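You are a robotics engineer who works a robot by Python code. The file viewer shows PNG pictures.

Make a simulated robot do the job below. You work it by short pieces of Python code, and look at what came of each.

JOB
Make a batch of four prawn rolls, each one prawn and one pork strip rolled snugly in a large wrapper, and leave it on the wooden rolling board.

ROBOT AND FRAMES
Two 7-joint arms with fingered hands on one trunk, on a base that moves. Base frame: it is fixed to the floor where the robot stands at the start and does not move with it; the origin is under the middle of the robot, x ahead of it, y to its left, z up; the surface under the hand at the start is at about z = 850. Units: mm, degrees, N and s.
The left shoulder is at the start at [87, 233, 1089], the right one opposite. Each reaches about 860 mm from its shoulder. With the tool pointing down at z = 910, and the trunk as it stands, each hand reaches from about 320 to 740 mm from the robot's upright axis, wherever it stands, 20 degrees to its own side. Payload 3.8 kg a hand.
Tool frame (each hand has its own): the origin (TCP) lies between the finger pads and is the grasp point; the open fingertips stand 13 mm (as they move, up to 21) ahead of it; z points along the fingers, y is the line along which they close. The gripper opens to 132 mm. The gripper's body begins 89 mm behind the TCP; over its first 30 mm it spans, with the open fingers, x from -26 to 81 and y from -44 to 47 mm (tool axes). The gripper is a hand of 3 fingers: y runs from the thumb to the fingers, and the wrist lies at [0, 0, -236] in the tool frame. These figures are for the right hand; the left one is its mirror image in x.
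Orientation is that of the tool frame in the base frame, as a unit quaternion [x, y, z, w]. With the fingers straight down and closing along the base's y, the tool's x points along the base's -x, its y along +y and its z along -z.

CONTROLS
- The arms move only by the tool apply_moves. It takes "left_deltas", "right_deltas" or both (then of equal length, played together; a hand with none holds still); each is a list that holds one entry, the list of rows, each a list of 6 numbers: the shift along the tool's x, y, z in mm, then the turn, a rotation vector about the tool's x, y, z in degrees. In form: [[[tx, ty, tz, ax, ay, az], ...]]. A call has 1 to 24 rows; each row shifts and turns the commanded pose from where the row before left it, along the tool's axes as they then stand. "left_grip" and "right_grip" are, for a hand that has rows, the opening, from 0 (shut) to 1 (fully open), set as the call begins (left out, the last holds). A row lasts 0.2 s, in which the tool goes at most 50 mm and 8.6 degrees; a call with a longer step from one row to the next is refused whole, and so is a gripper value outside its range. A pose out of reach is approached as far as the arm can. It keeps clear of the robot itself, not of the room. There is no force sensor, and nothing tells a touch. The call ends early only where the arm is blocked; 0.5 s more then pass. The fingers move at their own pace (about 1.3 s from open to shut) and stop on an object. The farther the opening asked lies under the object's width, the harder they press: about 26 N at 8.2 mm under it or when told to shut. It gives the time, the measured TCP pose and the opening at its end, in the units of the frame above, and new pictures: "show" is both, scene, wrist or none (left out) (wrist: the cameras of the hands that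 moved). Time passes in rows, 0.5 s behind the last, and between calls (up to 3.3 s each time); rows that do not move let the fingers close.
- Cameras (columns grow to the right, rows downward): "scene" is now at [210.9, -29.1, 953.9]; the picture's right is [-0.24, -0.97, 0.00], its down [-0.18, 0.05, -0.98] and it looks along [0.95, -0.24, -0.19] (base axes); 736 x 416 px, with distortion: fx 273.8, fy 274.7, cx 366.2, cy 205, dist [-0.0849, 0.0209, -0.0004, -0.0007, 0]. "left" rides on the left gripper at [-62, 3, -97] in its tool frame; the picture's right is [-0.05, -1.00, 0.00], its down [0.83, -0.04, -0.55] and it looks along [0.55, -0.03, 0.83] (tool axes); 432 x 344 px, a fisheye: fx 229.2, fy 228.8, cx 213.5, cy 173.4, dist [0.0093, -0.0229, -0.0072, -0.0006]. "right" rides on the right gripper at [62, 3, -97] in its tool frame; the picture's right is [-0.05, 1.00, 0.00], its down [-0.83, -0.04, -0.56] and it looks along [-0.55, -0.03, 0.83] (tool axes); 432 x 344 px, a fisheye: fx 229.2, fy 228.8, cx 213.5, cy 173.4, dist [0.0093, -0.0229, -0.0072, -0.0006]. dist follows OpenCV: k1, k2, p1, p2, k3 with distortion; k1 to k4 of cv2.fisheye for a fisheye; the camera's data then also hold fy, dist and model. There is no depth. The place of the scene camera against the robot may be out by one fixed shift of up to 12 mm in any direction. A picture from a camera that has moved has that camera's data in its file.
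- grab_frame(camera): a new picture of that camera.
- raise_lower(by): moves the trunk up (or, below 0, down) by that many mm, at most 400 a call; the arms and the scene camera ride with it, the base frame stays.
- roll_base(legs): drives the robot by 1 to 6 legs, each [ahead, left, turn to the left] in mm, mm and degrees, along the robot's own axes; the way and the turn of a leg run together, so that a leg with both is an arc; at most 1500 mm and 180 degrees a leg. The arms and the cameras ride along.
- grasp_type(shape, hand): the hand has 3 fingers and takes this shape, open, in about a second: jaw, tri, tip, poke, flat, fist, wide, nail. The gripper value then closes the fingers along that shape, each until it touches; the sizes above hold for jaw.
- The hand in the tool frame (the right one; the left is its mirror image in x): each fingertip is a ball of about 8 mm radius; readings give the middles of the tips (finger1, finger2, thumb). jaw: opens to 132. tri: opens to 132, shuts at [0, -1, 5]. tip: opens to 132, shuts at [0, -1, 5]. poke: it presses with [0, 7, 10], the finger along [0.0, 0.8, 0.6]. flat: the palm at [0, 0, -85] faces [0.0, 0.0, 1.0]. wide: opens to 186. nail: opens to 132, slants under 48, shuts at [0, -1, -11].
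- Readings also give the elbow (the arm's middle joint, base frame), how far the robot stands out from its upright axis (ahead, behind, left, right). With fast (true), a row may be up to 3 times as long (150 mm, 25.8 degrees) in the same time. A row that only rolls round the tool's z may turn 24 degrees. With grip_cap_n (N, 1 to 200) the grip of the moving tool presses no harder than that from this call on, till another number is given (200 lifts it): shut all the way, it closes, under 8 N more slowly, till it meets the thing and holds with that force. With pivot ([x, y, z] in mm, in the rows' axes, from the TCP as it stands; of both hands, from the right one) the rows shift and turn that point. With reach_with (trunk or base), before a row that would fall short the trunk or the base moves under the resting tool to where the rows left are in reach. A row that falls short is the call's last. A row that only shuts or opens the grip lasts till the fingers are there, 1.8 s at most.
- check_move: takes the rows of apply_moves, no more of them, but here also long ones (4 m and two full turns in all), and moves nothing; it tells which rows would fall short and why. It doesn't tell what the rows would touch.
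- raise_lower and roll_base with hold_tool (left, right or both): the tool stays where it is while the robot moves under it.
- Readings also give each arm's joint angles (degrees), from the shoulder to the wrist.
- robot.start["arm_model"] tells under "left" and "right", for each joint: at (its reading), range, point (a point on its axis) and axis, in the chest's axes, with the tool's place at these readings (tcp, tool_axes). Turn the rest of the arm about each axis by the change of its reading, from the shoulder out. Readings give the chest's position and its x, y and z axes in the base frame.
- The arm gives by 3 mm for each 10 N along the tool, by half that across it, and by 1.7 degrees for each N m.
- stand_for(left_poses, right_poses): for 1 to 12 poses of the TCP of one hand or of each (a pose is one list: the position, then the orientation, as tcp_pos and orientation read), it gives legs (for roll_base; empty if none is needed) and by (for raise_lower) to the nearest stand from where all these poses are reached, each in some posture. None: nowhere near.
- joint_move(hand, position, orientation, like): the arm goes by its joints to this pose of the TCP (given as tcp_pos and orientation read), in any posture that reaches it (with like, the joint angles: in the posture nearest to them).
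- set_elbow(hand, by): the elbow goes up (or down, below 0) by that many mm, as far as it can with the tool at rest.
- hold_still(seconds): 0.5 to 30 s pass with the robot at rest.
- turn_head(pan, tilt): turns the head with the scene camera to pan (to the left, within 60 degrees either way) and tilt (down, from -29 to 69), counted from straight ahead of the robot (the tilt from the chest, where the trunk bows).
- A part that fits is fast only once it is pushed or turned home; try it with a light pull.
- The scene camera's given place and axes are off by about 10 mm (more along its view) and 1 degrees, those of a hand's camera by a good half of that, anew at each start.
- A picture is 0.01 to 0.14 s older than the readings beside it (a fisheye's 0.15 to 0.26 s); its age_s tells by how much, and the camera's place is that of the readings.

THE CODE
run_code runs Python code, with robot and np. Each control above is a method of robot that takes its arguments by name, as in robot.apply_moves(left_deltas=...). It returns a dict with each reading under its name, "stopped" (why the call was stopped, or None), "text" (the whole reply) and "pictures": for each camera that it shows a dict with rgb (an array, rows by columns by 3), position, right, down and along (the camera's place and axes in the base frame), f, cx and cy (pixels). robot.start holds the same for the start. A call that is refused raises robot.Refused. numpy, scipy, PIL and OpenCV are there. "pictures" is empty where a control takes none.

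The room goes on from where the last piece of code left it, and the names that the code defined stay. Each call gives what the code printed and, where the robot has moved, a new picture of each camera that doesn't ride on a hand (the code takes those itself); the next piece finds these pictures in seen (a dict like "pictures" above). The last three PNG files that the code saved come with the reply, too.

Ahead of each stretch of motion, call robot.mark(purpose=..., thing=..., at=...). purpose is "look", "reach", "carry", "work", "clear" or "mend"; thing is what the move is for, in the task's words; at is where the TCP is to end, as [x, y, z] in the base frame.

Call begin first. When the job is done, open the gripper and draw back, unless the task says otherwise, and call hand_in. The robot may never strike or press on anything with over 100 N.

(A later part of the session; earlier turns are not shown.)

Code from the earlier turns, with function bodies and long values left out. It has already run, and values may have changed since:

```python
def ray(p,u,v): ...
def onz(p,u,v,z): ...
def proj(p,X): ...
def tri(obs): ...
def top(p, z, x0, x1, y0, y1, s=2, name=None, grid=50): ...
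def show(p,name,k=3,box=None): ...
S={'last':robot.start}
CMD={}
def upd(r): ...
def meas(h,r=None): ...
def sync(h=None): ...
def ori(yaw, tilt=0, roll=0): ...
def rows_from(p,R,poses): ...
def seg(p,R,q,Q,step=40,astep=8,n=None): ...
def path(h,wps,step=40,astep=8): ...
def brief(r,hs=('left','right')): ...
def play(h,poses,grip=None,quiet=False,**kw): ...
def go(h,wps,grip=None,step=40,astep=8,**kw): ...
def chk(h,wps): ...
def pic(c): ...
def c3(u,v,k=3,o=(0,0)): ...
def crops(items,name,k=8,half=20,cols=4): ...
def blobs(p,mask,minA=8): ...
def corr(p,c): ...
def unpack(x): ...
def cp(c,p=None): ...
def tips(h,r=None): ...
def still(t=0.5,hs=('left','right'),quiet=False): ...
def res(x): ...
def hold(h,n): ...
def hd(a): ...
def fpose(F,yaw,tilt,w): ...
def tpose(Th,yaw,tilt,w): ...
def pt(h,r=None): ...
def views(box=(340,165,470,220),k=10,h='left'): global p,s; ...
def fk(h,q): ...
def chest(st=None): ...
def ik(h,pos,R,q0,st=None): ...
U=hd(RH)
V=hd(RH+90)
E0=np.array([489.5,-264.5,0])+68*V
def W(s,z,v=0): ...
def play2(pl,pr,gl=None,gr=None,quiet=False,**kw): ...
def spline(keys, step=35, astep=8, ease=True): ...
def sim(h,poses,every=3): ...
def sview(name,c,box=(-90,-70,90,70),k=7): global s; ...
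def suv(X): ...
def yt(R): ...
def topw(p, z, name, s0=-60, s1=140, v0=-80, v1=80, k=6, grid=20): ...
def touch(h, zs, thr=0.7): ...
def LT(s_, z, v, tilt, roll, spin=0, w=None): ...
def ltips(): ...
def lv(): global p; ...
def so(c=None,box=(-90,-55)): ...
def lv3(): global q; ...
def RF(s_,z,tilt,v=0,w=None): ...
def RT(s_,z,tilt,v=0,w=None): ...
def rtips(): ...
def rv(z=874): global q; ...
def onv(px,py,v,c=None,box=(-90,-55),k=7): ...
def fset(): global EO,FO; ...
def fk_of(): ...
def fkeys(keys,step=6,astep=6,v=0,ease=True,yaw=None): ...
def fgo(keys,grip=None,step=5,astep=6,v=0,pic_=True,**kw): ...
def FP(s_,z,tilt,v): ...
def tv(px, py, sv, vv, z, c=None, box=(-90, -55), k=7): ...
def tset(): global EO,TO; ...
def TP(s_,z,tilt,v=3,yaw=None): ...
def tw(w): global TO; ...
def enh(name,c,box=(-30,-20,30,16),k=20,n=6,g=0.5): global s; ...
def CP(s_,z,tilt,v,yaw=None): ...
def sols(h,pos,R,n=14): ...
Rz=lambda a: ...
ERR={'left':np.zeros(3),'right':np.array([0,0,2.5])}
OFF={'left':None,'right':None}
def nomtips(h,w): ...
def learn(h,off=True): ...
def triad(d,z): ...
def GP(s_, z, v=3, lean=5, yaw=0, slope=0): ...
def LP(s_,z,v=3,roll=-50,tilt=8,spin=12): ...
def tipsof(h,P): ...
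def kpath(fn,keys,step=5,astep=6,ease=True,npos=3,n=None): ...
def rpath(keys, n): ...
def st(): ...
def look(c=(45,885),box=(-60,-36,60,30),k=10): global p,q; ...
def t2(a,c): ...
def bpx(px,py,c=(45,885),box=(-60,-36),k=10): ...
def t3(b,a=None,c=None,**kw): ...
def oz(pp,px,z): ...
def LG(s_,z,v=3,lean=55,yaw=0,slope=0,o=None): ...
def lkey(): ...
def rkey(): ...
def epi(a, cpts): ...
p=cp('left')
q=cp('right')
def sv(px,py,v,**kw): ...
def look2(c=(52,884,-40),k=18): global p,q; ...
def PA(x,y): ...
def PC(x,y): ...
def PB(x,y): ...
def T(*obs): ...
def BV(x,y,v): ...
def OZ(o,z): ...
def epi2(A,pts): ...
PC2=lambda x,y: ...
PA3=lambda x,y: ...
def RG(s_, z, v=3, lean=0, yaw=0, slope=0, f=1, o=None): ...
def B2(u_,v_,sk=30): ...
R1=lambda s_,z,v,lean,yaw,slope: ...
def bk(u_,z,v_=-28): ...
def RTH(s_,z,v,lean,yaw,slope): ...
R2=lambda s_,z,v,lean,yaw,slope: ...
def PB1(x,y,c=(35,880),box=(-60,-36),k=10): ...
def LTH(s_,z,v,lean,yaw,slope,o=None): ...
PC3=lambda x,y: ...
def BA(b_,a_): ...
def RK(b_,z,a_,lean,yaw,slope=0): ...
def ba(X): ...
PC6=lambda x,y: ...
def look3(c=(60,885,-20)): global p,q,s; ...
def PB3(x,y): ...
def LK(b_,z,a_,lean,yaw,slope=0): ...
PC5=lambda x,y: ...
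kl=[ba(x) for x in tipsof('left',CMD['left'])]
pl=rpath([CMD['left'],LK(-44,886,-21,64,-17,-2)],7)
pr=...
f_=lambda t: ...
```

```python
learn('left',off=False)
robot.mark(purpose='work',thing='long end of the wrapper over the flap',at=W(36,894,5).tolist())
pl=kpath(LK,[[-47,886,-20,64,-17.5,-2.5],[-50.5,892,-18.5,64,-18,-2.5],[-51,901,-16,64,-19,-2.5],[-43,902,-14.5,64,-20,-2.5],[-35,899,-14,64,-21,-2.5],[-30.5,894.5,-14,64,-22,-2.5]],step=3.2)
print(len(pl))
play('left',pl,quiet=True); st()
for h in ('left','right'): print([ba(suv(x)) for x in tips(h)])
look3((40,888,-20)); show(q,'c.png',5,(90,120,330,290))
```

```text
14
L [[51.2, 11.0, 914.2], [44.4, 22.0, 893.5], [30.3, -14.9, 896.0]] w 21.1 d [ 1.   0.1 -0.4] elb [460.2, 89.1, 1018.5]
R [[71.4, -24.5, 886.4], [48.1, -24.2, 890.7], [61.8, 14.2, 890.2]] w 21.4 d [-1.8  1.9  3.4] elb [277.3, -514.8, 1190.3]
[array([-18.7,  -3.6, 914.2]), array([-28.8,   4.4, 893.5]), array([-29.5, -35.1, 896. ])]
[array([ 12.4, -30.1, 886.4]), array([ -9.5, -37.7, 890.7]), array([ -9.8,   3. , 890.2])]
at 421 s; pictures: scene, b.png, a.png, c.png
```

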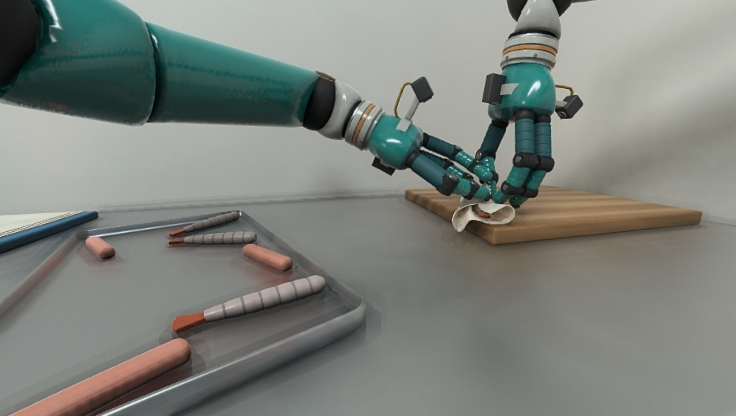

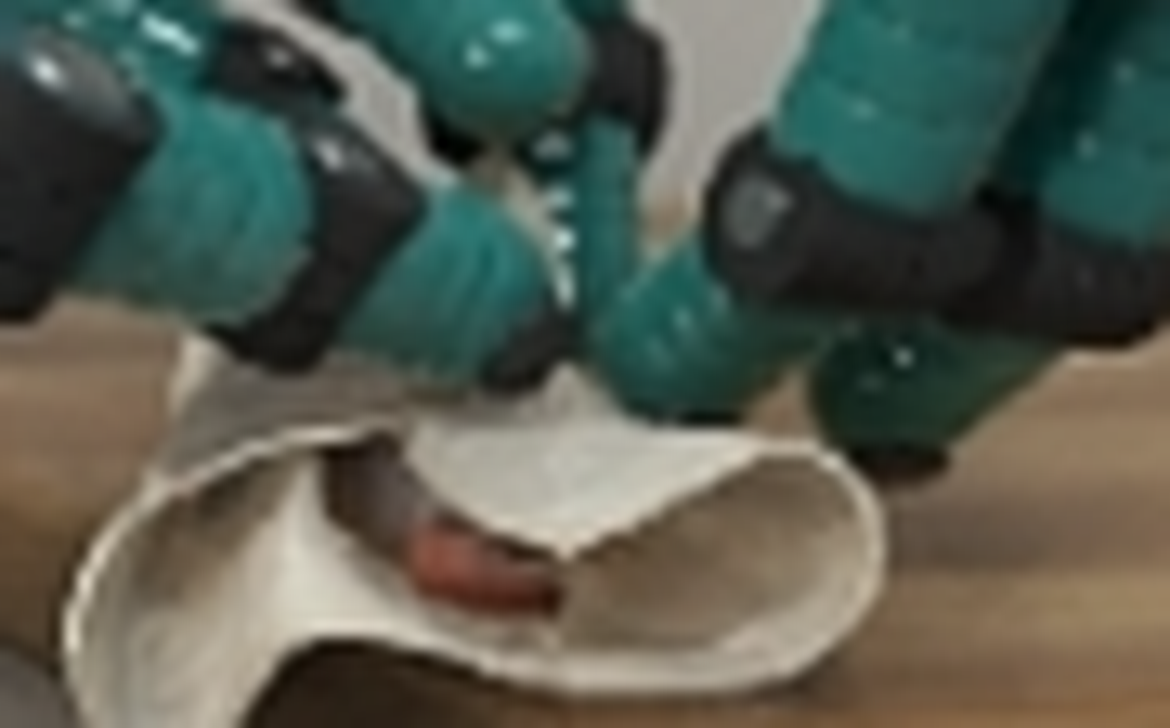

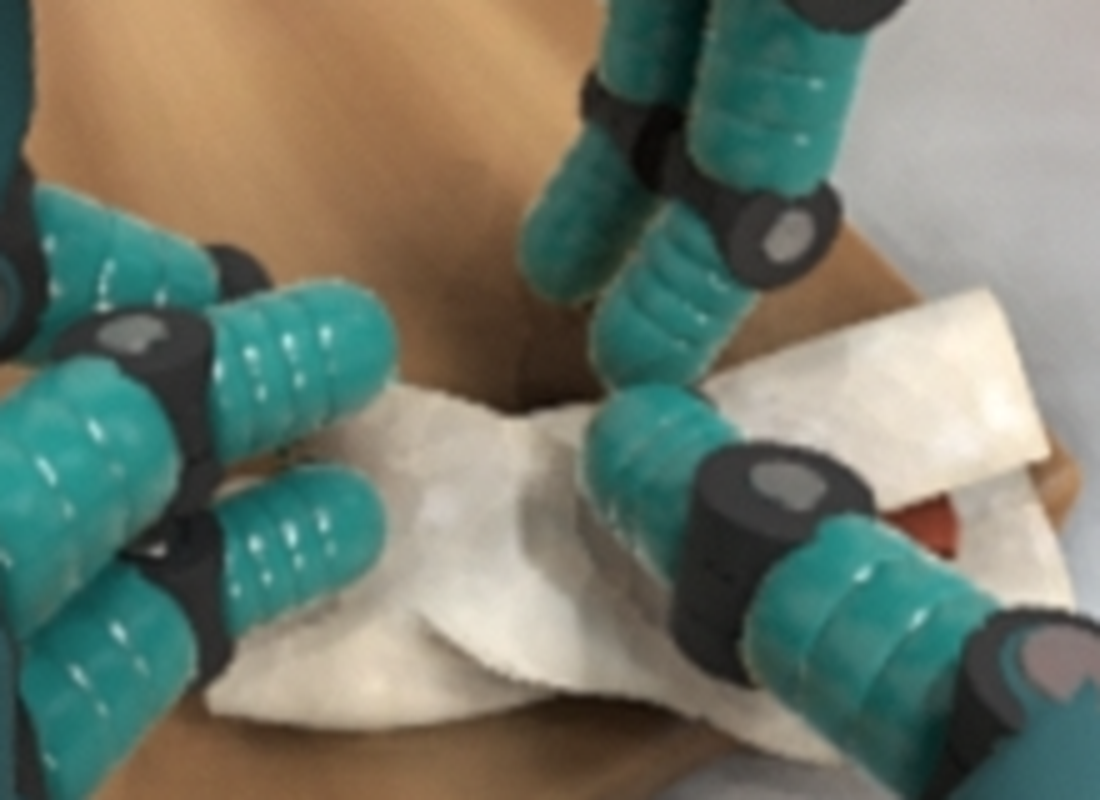

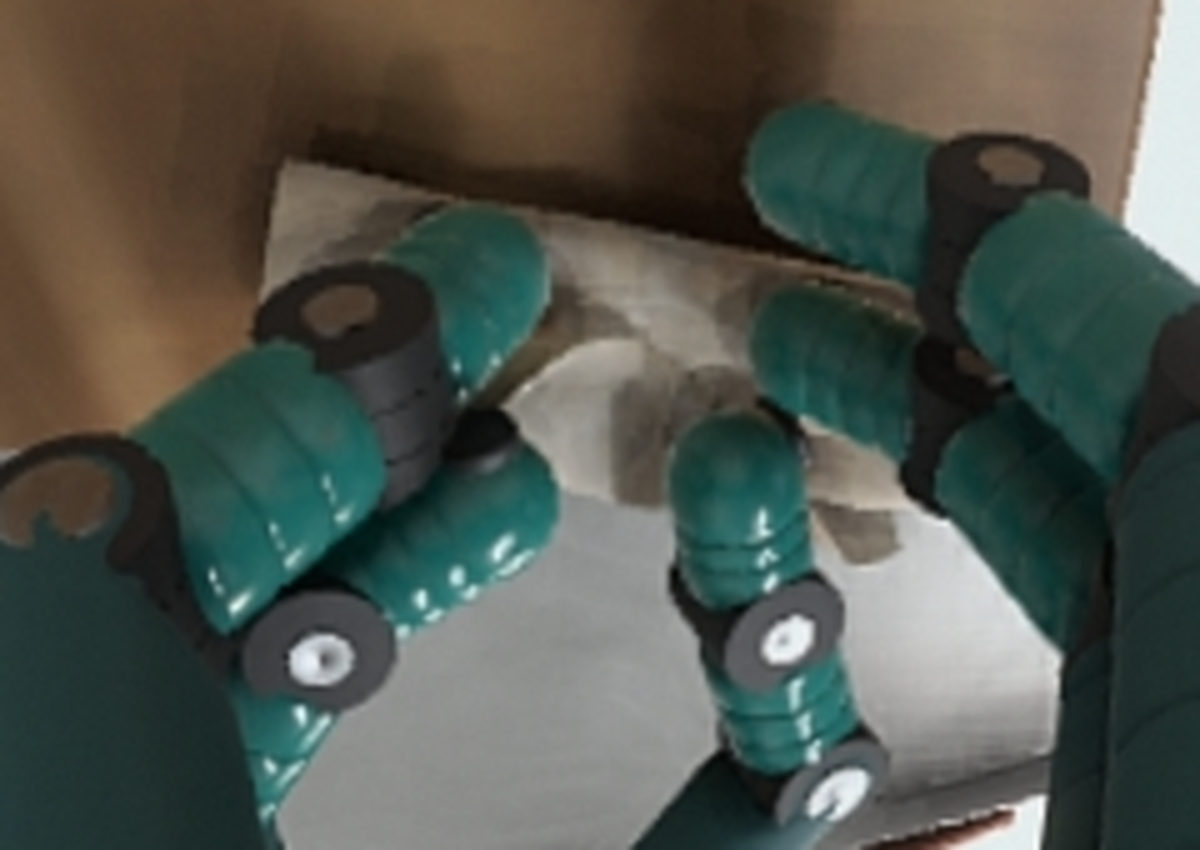

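```python
learn('left',off=False); ERR['right']=np.array([-1.8,1.9,3.2])
robot.mark(purpose='work',thing='prawn roll (roll the flap edge under the prawn)',at=W(16,884,12).tolist())
n=10
pl=rpath([CMD['left'],LK(-29.5,891.2,-15.3,64,-21,0)],2)+kpath(LK,[[-29.5,891.2,-15.3,64,-21,0],[-37.5,890.3,-15.3,64,-20,0.5],[-44.5,887.7,-15.3,64,-19,1],[-50.5,883.8,-15.3,64,-18,1]],n=n)
pr=rpath([CMD['right'],RK(-9.6,892.5,-17.3,-8,-19.7,0)],2)+kpath(RK,[[-9.6,892.5,-17.3,-8,-19.7,0],[-16,893.5,-17.3,-8,-19.7,0],[-24,893.5,-17.3,-8,-19.7,0]],n=n)
play2(pl,pr,quiet=True); st()
for h in ('left','right'): print([ba(suv(x)) for x in tips(h)])
look3((30,885,-20)); show(q,'c.png',5,(90,120,330,290))
```

```text
L [[33.7, 17.7, 912.3], [25.8, 28.5, 892.3], [13.8, -9.4, 891.9]] w 20.7 d [ 2.5  1.9 -8. ] elb [477.2, 134.7, 1005.2]
R [[55.4, -20.9, 888.7], [32.2, -21.2, 893.1], [44.8, 17.5, 892.7]] w 22.5 d [-0.7 -1.1  4. ] elb [286.7, -509.6, 1190.7]
[array([-37.5,  -3.3, 912.3]), array([-48.5,   4.2, 892.3]), array([-46.9, -35.6, 891.9])]
[array([ -3.8, -32.2, 888.7]), array([-25.6, -40.4, 893.1]), array([-26.9,   0.3, 892.7])]
at 424 s; pictures: scene, b.png, a.png, c.png
```

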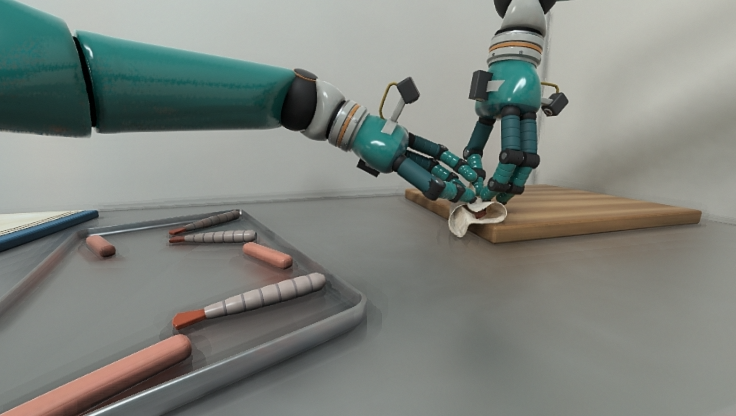

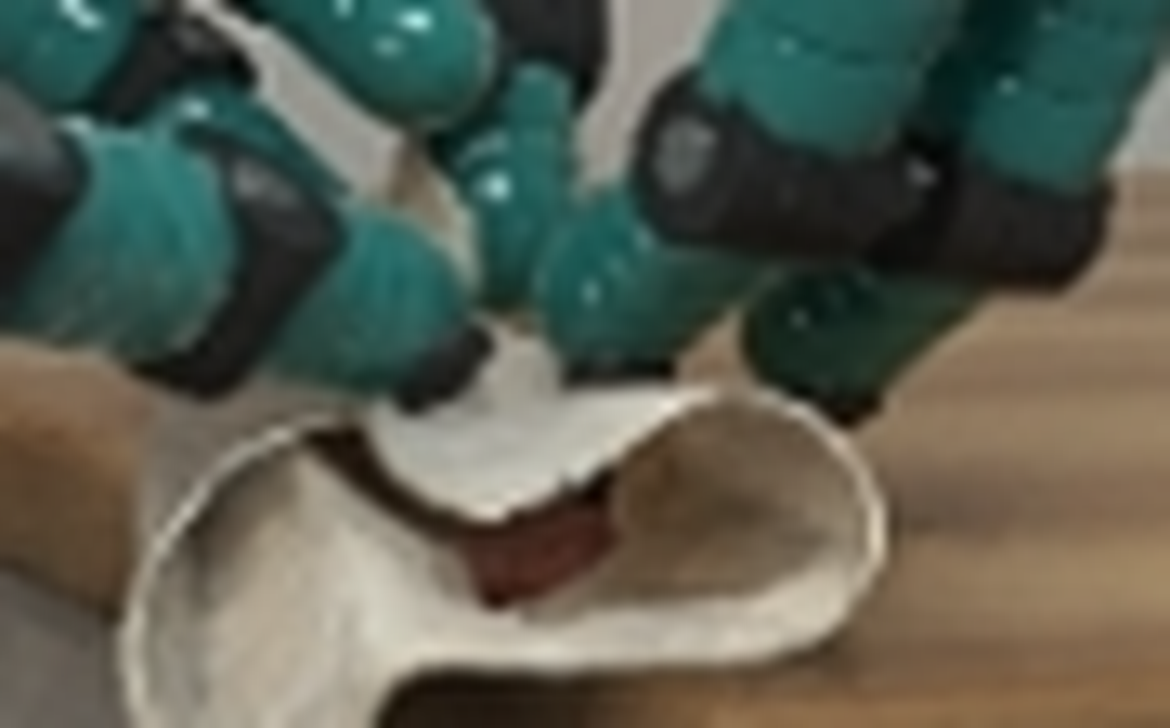

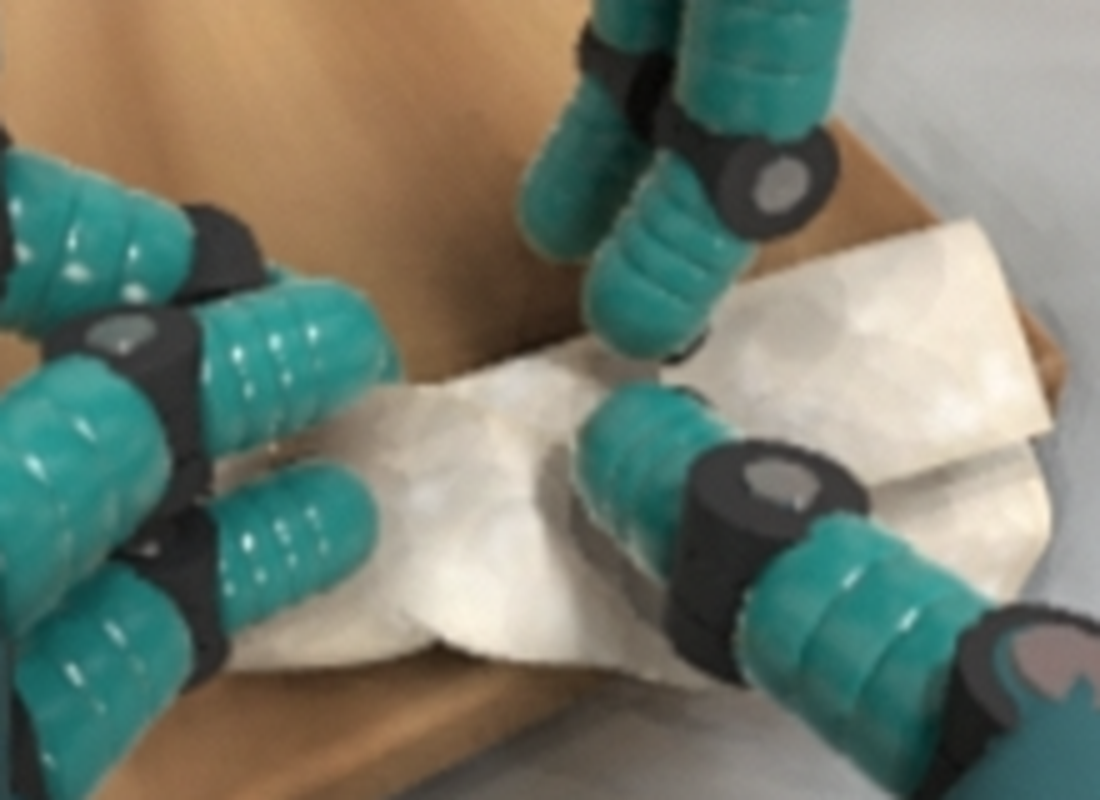

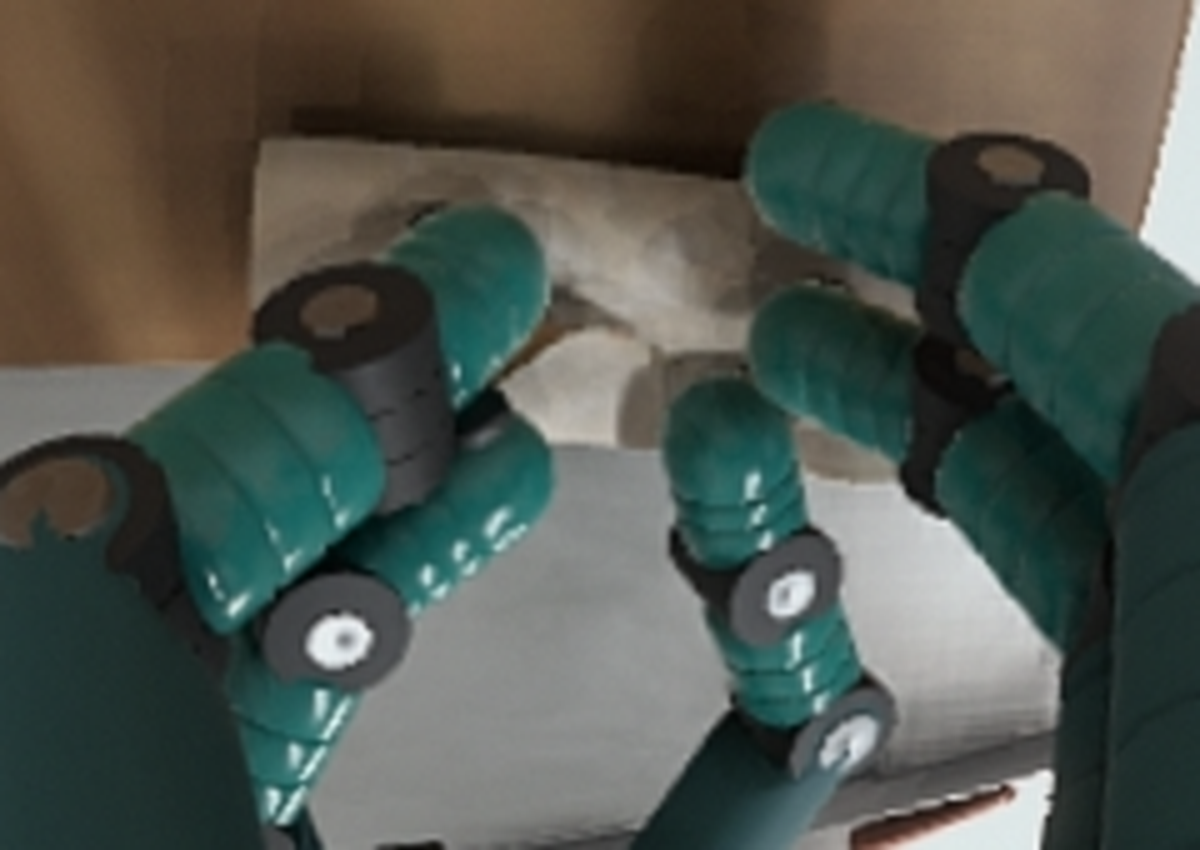

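```python
robot.mark(purpose='mend',thing='prawn roll (slide it back from the edge)',at=W(75,891,15).tolist())
Lc=CMD['left']; Rc=CMD['right']; D=58*U+14*V
L1_=LK(-47.7,890.7,-15.7,64,-19,0)
pl=rpath([Lc,L1_],2)+rpath([L1_,(L1_[0]+D,L1_[1])],10)
pr=[Rc,Rc]+rpath([Rc,(Rc[0]+D,Rc[1])],10)
play2(pl,pr,quiet=True); st()
look3((85,885,-8)); show(q,'c.png',5,(90,120,330,290))
```

```text
time_s: 426.2
left_tcp_pos: [565.7, -342.5, 899.2]
left_orientation: [0.791, 0.324, -0.393, 0.339]
left_grip_width: 19.6
left_shape: tip
left_fingertips: [[-11.8, 20.0, 6.7], [12.2, 19.1, 5.1], [-0.5, -18.6, 4.4]]
left_joint angles: [114.6, -6.7, -52.0, 10.0, 126.5, -73.4, -15.0]
left_elbow: [427.5, 27.5, 1046.8]
left hand out of reach, approached as far as the arm can: row 10 (row 10: the arm is stretched; short by 3.0 mm and 0.0 degrees)
right_tcp_pos: [552.1, -370.3, 895.8]
right_orientation: [-0.635, 0.769, 0.036, 0.06]
right_grip_width: 21.8
right_shape: jaw
right_fingertips: [[11.8, 18.5, 5.6], [-11.8, 19.3, 4.5], [-0.1, -19.7, 4.1]]
right_joint angles: [130.5, 92.7, -106.9, 103.1, 111.7, -72.2, -141.7]
right_elbow: [272.2, -515.6, 1184.2]
left joints allow a turn about the tool's z of: [160.0, -190.0]
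right joints allow a turn about the tool's z of: [320.0, -30.0]
trunk travel left (down, up): [-376.0, 105.0]
robot x, y, heading: [70.4, 2.6, -3.7]
stands out: [650.0, 280.0, 321.0, 582.0]
chest position: [114.8, -0.5, 1074.8]
chest axes: [[0.8914, -0.0613, -0.4491], [0.0684, 0.9977, -0.0003], [0.448, -0.0304, 0.8935]]
head pan, tilt: [-17.9, 12.0]
L [[82.3, 30.3, 911.7], [72.8, 40.4, 892.0], [60.4, 2.6, 892.4]] w 19.6 d [0. 0. 0.] elb [427.5, 27.5, 1046.8]
R [[104.5, -7.4, 888.2], [81.2, -7.7, 892.6], [93.9, 31.0, 892.2]] w 21.8 d [0. 0. 0.] elb [272.2, -515.6, 1184.2]
at 426 s; pictures: scene, b.png, a.png, c.png
```

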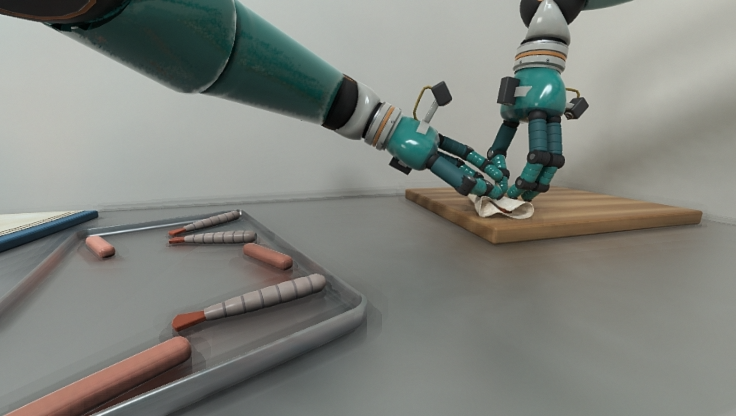

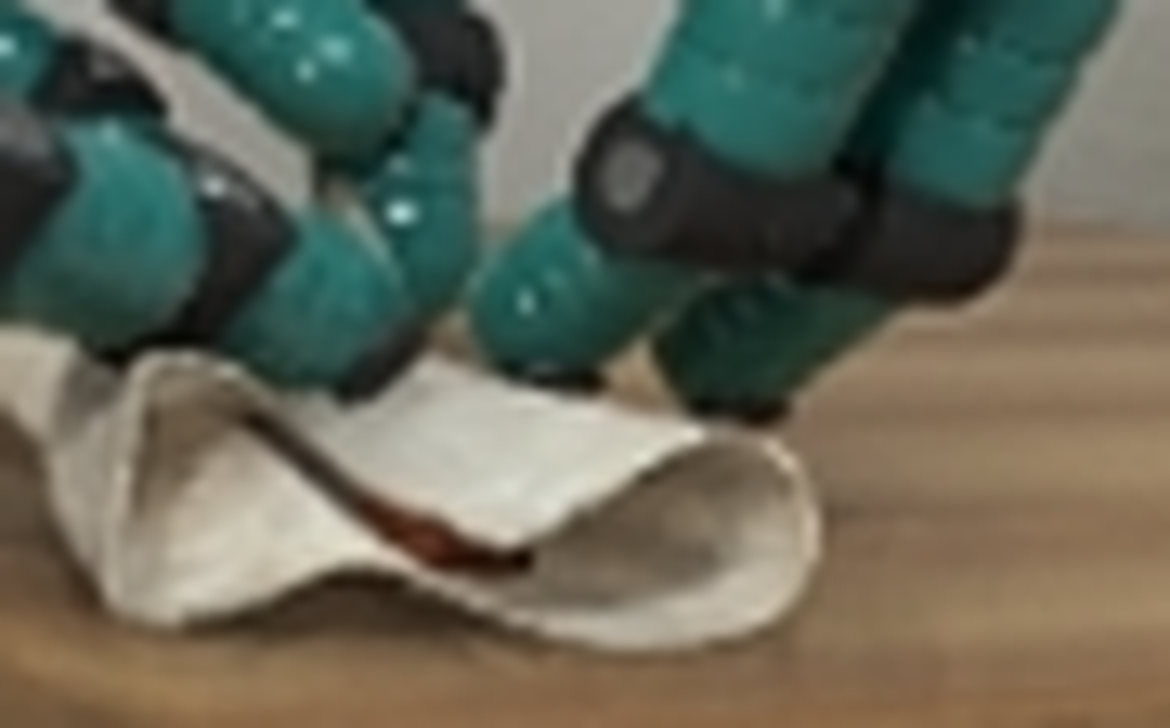

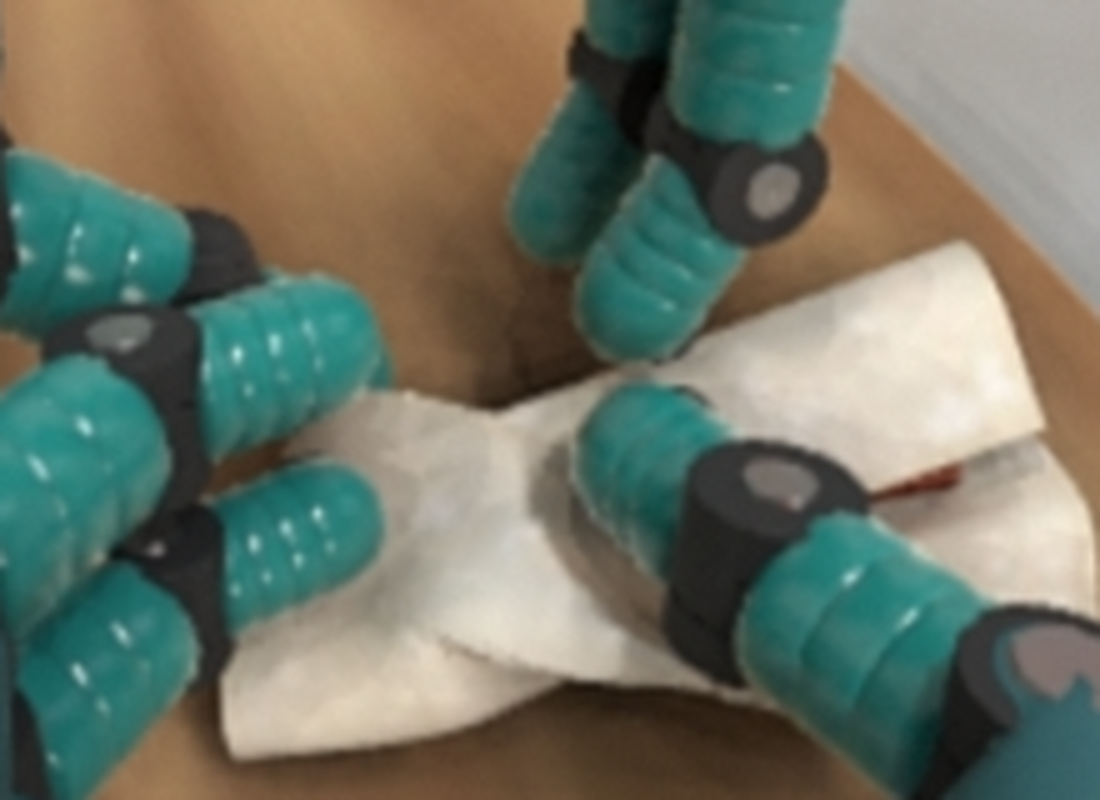

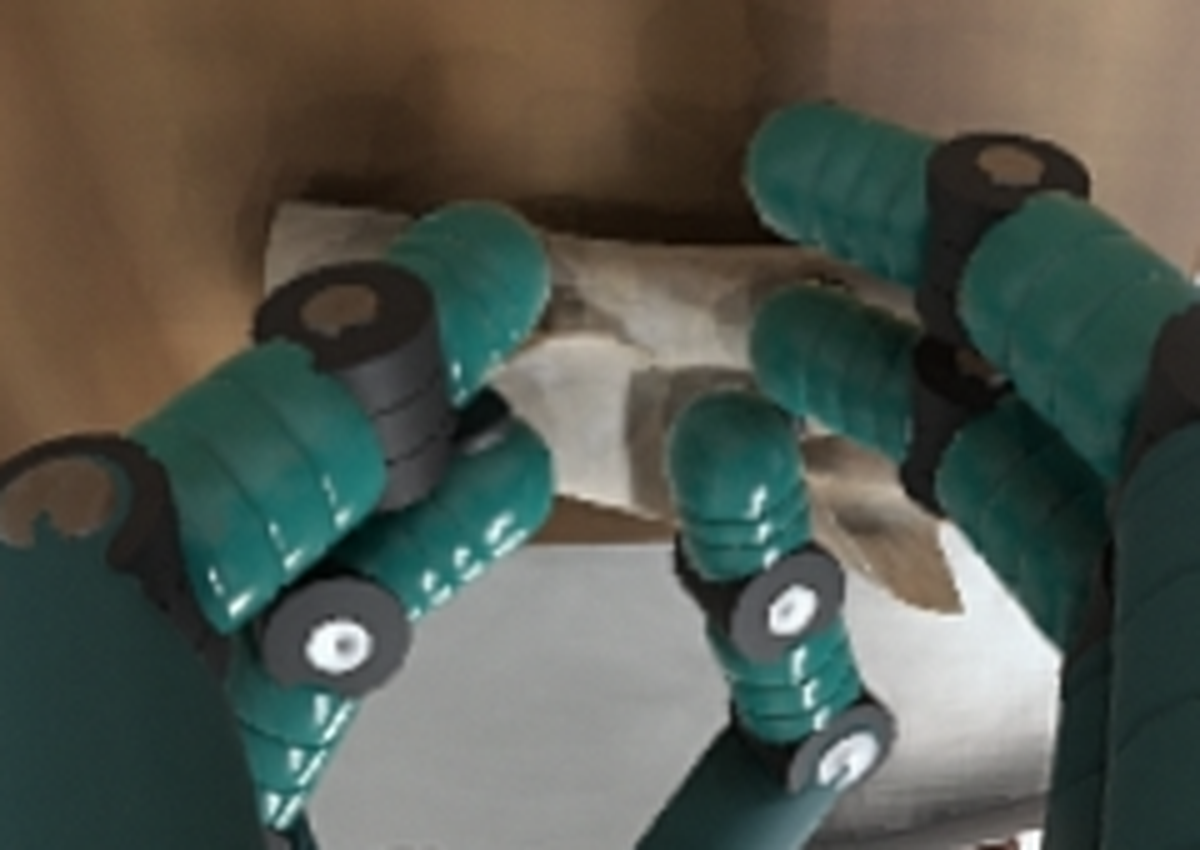

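```python
import inspect
print(st())
```

```text
L [[82.3, 30.3, 911.7], [72.8, 40.4, 892.0], [60.4, 2.6, 892.4]] w 19.6 d [0. 0. 0.] elb [427.5, 27.5, 1046.8]
R [[104.5, -7.4, 888.2], [81.2, -7.7, 892.6], [93.9, 31.0, 892.2]] w 21.8 d [0. 0. 0.] elb [272.2, -515.6, 1184.2]
None
at 426 s; pictures: none, as the robot has not moved
```

```python
look3((70,885,5)); show(q,'c.png',5,(90,120,330,290))
```

```text
at 426 s; pictures: b.png, a.png, c.png
```

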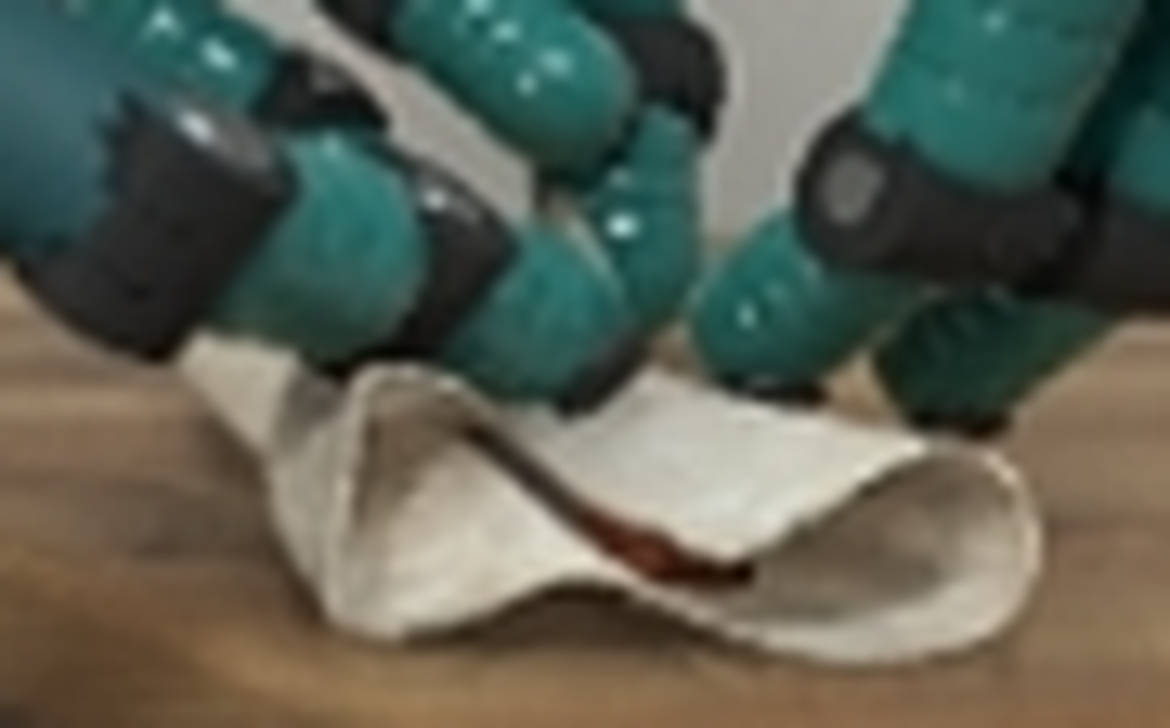

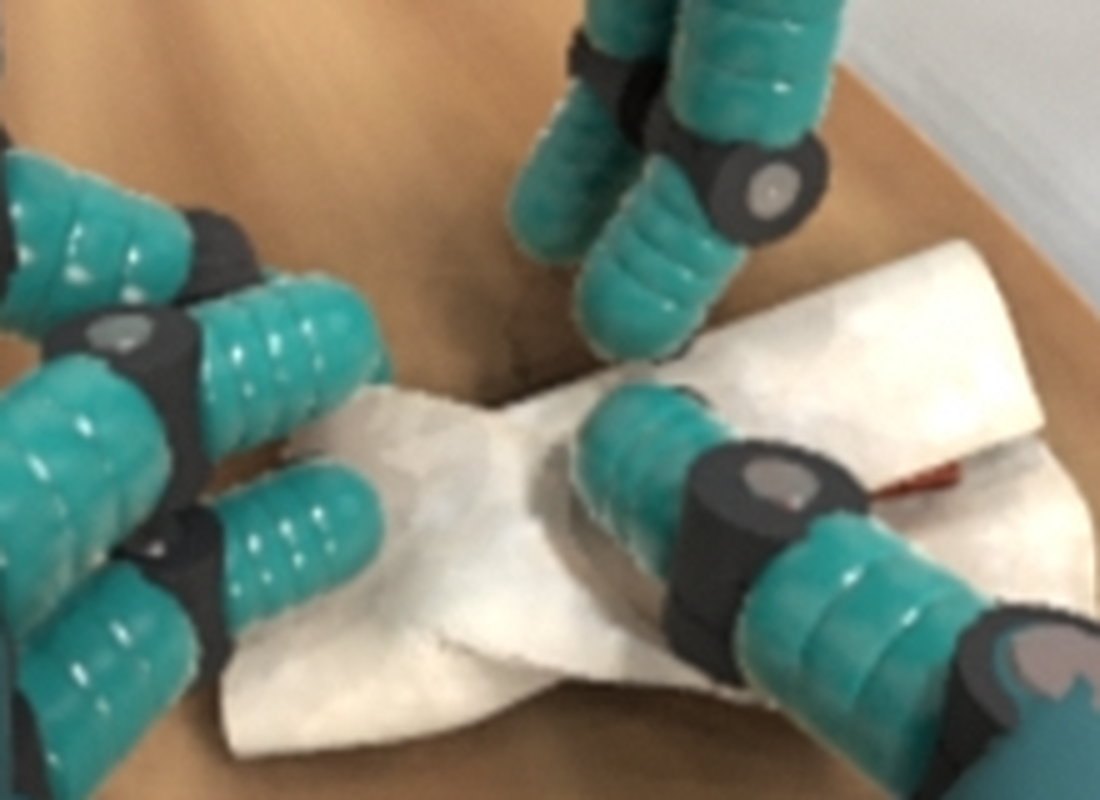

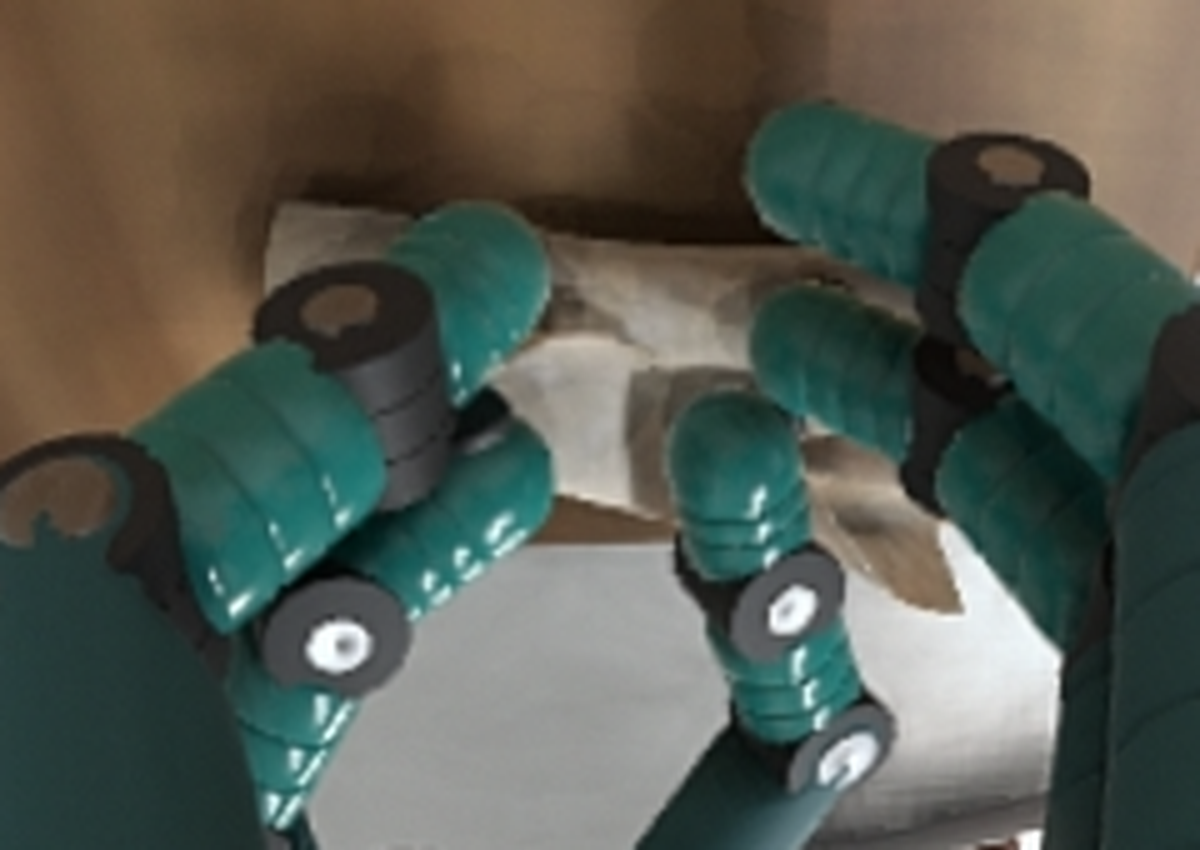

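```python
print('E0',E0)
def TB(*o):
    X,r=T(*o); return ba(X),r
print('flap near corner',TB(PB3(750,575),PA(1043,425)))
print('tail near corner?',TB(PB3(400,365),PC5(960,610)), TB(PB3(480,420),PC5(960,610)), TB(PB3(335,625),PC5(960,610)))
print('far fold',TB(PB3(180,345),PA(235,755)))
for z in (870,877,884):
    print(z,'rear near',ba(OZ(PA(965,240),z)),'far fold',ba(OZ(PA(235,755),z)),'rear far',ba(OZ(PC5(280,205),z)),'rear mid',ba(OZ(PC5(650,240),z)),'front mid',ba(OZ(PA(560,680),z)))
print('b low',ba(OZ(PB3(860,665),869)),ba(OZ(PB3(370,635),869)))
for h in ('left','right'): print(h,[ba(suv(x)) for x in tips(h)])
am=robot.start['arm_model']
for h in ('left','right'):
    print(h,[j['range'] for j in am[h]['joints']] if 'joints' in am[h] else am[h].keys(), S['last'].get(h+'_joints'))
print(S['last'].keys())
```

```text
E0 [ 556.6 -275.7    0. ]
flap near corner (array([ -2.9, -56.5, 876.2]), np.float64(0.7))
tail near corner? (array([-33.2, -57.4, 893.7]), np.float64(1.0)) (array([-29.2, -57.8, 892. ]), np.float64(3.0)) (array([-45.1, -70.7, 878.3]), np.float64(5.3))
far fold (array([-29.8,  49.6, 878. ]), np.float64(0.3))
870 rear near [ 33.3 -58.  870. ] far fold [-26.6  53.5 870. ] rear far [ -0.7  55.3 870. ] rear mid [  7.6   6.2 870. ] front mid [-23.    9.7 870. ]
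877 rear near [ 27.5 -55.4 877. ] far fold [-29.2  50.1 877. ] rear far [  5.3  54.1 877. ] rear mid [ 13.2   7.9 877. ] front mid [-25.7   8.7 877. ]
884 rear near [ 21.8 -52.8 884. ] far fold [-31.7  46.7 884. ] rear far [ 11.4  52.8 884. ] rear mid [ 18.9   9.6 884. ] front mid [-28.6   7.7 884. ]
b low [  7.8 -57.1 869. ] [-32.9 -51.8 869. ]
left [array([  3.9,  25.2, 911.7]), array([ -8.4,  31.4, 892. ]), array([ -7.2,  -8.3, 892.4])]
right [array([ 37.7,  -2.7, 888.2]), array([ 15.9, -10.9, 892.6]), array([ 14.6,  29.8, 892.2])]
left dict_keys(['at', 'range', 'point', 'axis', 'slides', 'tcp', 'tool_axes']) None
right dict_keys(['at', 'range', 'point', 'axis', 'slides', 'tcp', 'tool_axes']) None
dict_keys(['stopped', 'text', 'time_s', 'left_tcp_pos', 'left_orientation', 'left_grip_width', 'left_shape', 'left_fingertips', 'left_joint angles', 'left_elbow', 'left hand out of reach, approached as far as the arm can', 'right_tcp_pos', 'right_orientation', 'right_grip_width', 'right_shape', 'right_fingertips', 'right_joint angles', 'right_elbow', "left joints allow a turn about the tool's z of", "right joints allow a turn about the tool's z of", 'trunk travel left (down, up)', 'robot x, y, heading', 'stands out', 'chest position', 'chest axes', 'head pan, tilt', 'pictures'])
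at 426 s; pictures: none, as the robot has not moved
```

```python
ERR['left']=np.zeros(3); ERR['right']=np.zeros(3)
k=lkey(); print(k, rkey())
b0=ba([k[0],k[2],k[1]]); print(b0)
keys=[[b0[0],b0[2],b0[1],k[3],k[4],k[5]],[b0[0]-5,b0[2]+7,b0[1]-1,k[3],k[4],0],[b0[0]-22,b0[2]+18,b0[1]-4,k[3]-4,k[4],0],[b0[0]-55,b0[2]+40,b0[1]-15,k[3]-14,k[4],0]]
pl=kpath(LK,keys,step=14)
for P in pl: print([ba(x).tolist() for x in tipsof('left',P)])
robot.mark(purpose='mend',thing='wrapper of roll 1',at=pl[-1][0].round().tolist())
r=play('left',pl); st(); look3((60,885,0)); show(q,'c.png',5,(90,120,330,290))
```

```text
[np.float64(66.16346920778099), np.float64(891.5019964960946), np.float64(21.65588049085337), np.float64(63.75), np.float64(-18.854712558609396), np.float64(-0.2234047983503164)] [np.float64(87.8210496249255), np.float64(892.1820381957854), np.float64(11.839989104250826), np.float64(-8.5), np.float64(-19.660400054198597), np.float64(-0.37612087383754117)]
[ -8.3  11.5 891.5]
[[-0.2, 23.0, 916.6], [-11.8, 29.9, 896.4], [-11.1, -8.2, 896.4]]
[[-8.7, 21.4, 923.7], [-20.7, 28.3, 903.7], [-20.0, -9.7, 903.7]]
[[-17.7, 19.6, 928.9], [-30.8, 26.5, 909.6], [-30.1, -11.6, 909.6]]
[[-26.4, 17.2, 934.6], [-40.4, 24.1, 915.9], [-39.6, -14.0, 915.9]]
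[[-35.0, 14.2, 940.1], [-49.8, 21.0, 922.2], [-49.1, -17.0, 922.2]]
[[-43.4, 10.6, 945.6], [-59.2, 17.5, 928.4], [-58.4, -20.6, 928.4]]
[[-47.4, 8.7, 948.2], [-63.7, 15.6, 931.5], [-63.0, -22.6, 931.5]]
t=428.2 stopped=None
 left: [ 574.9 -289.4  937.3] cmd-meas [3.9 0.5 1.9] dR 0.4 w=21.3 J=[115.3, 10.9, -61.5, 42.6, 119.1, -71.1, 7.6] elb=[474.2, 108.1, 1070.2]
L [[29.3, 28.1, 946.9], [17.0, 40.3, 930.2], [4.8, 3.6, 930.0]] w 21.3 d [3.9 0.5 1.9] elb [474.2, 108.1, 1070.2]
R [[105.5, -8.1, 888.4], [82.2, -8.3, 892.8], [94.9, 30.4, 892.4]] w 22.9 d [ 0.8  0.9 -0.2] elb [273.0, -516.9, 1184.2]
at 428 s; pictures: scene, b.png, a.png, c.png
```

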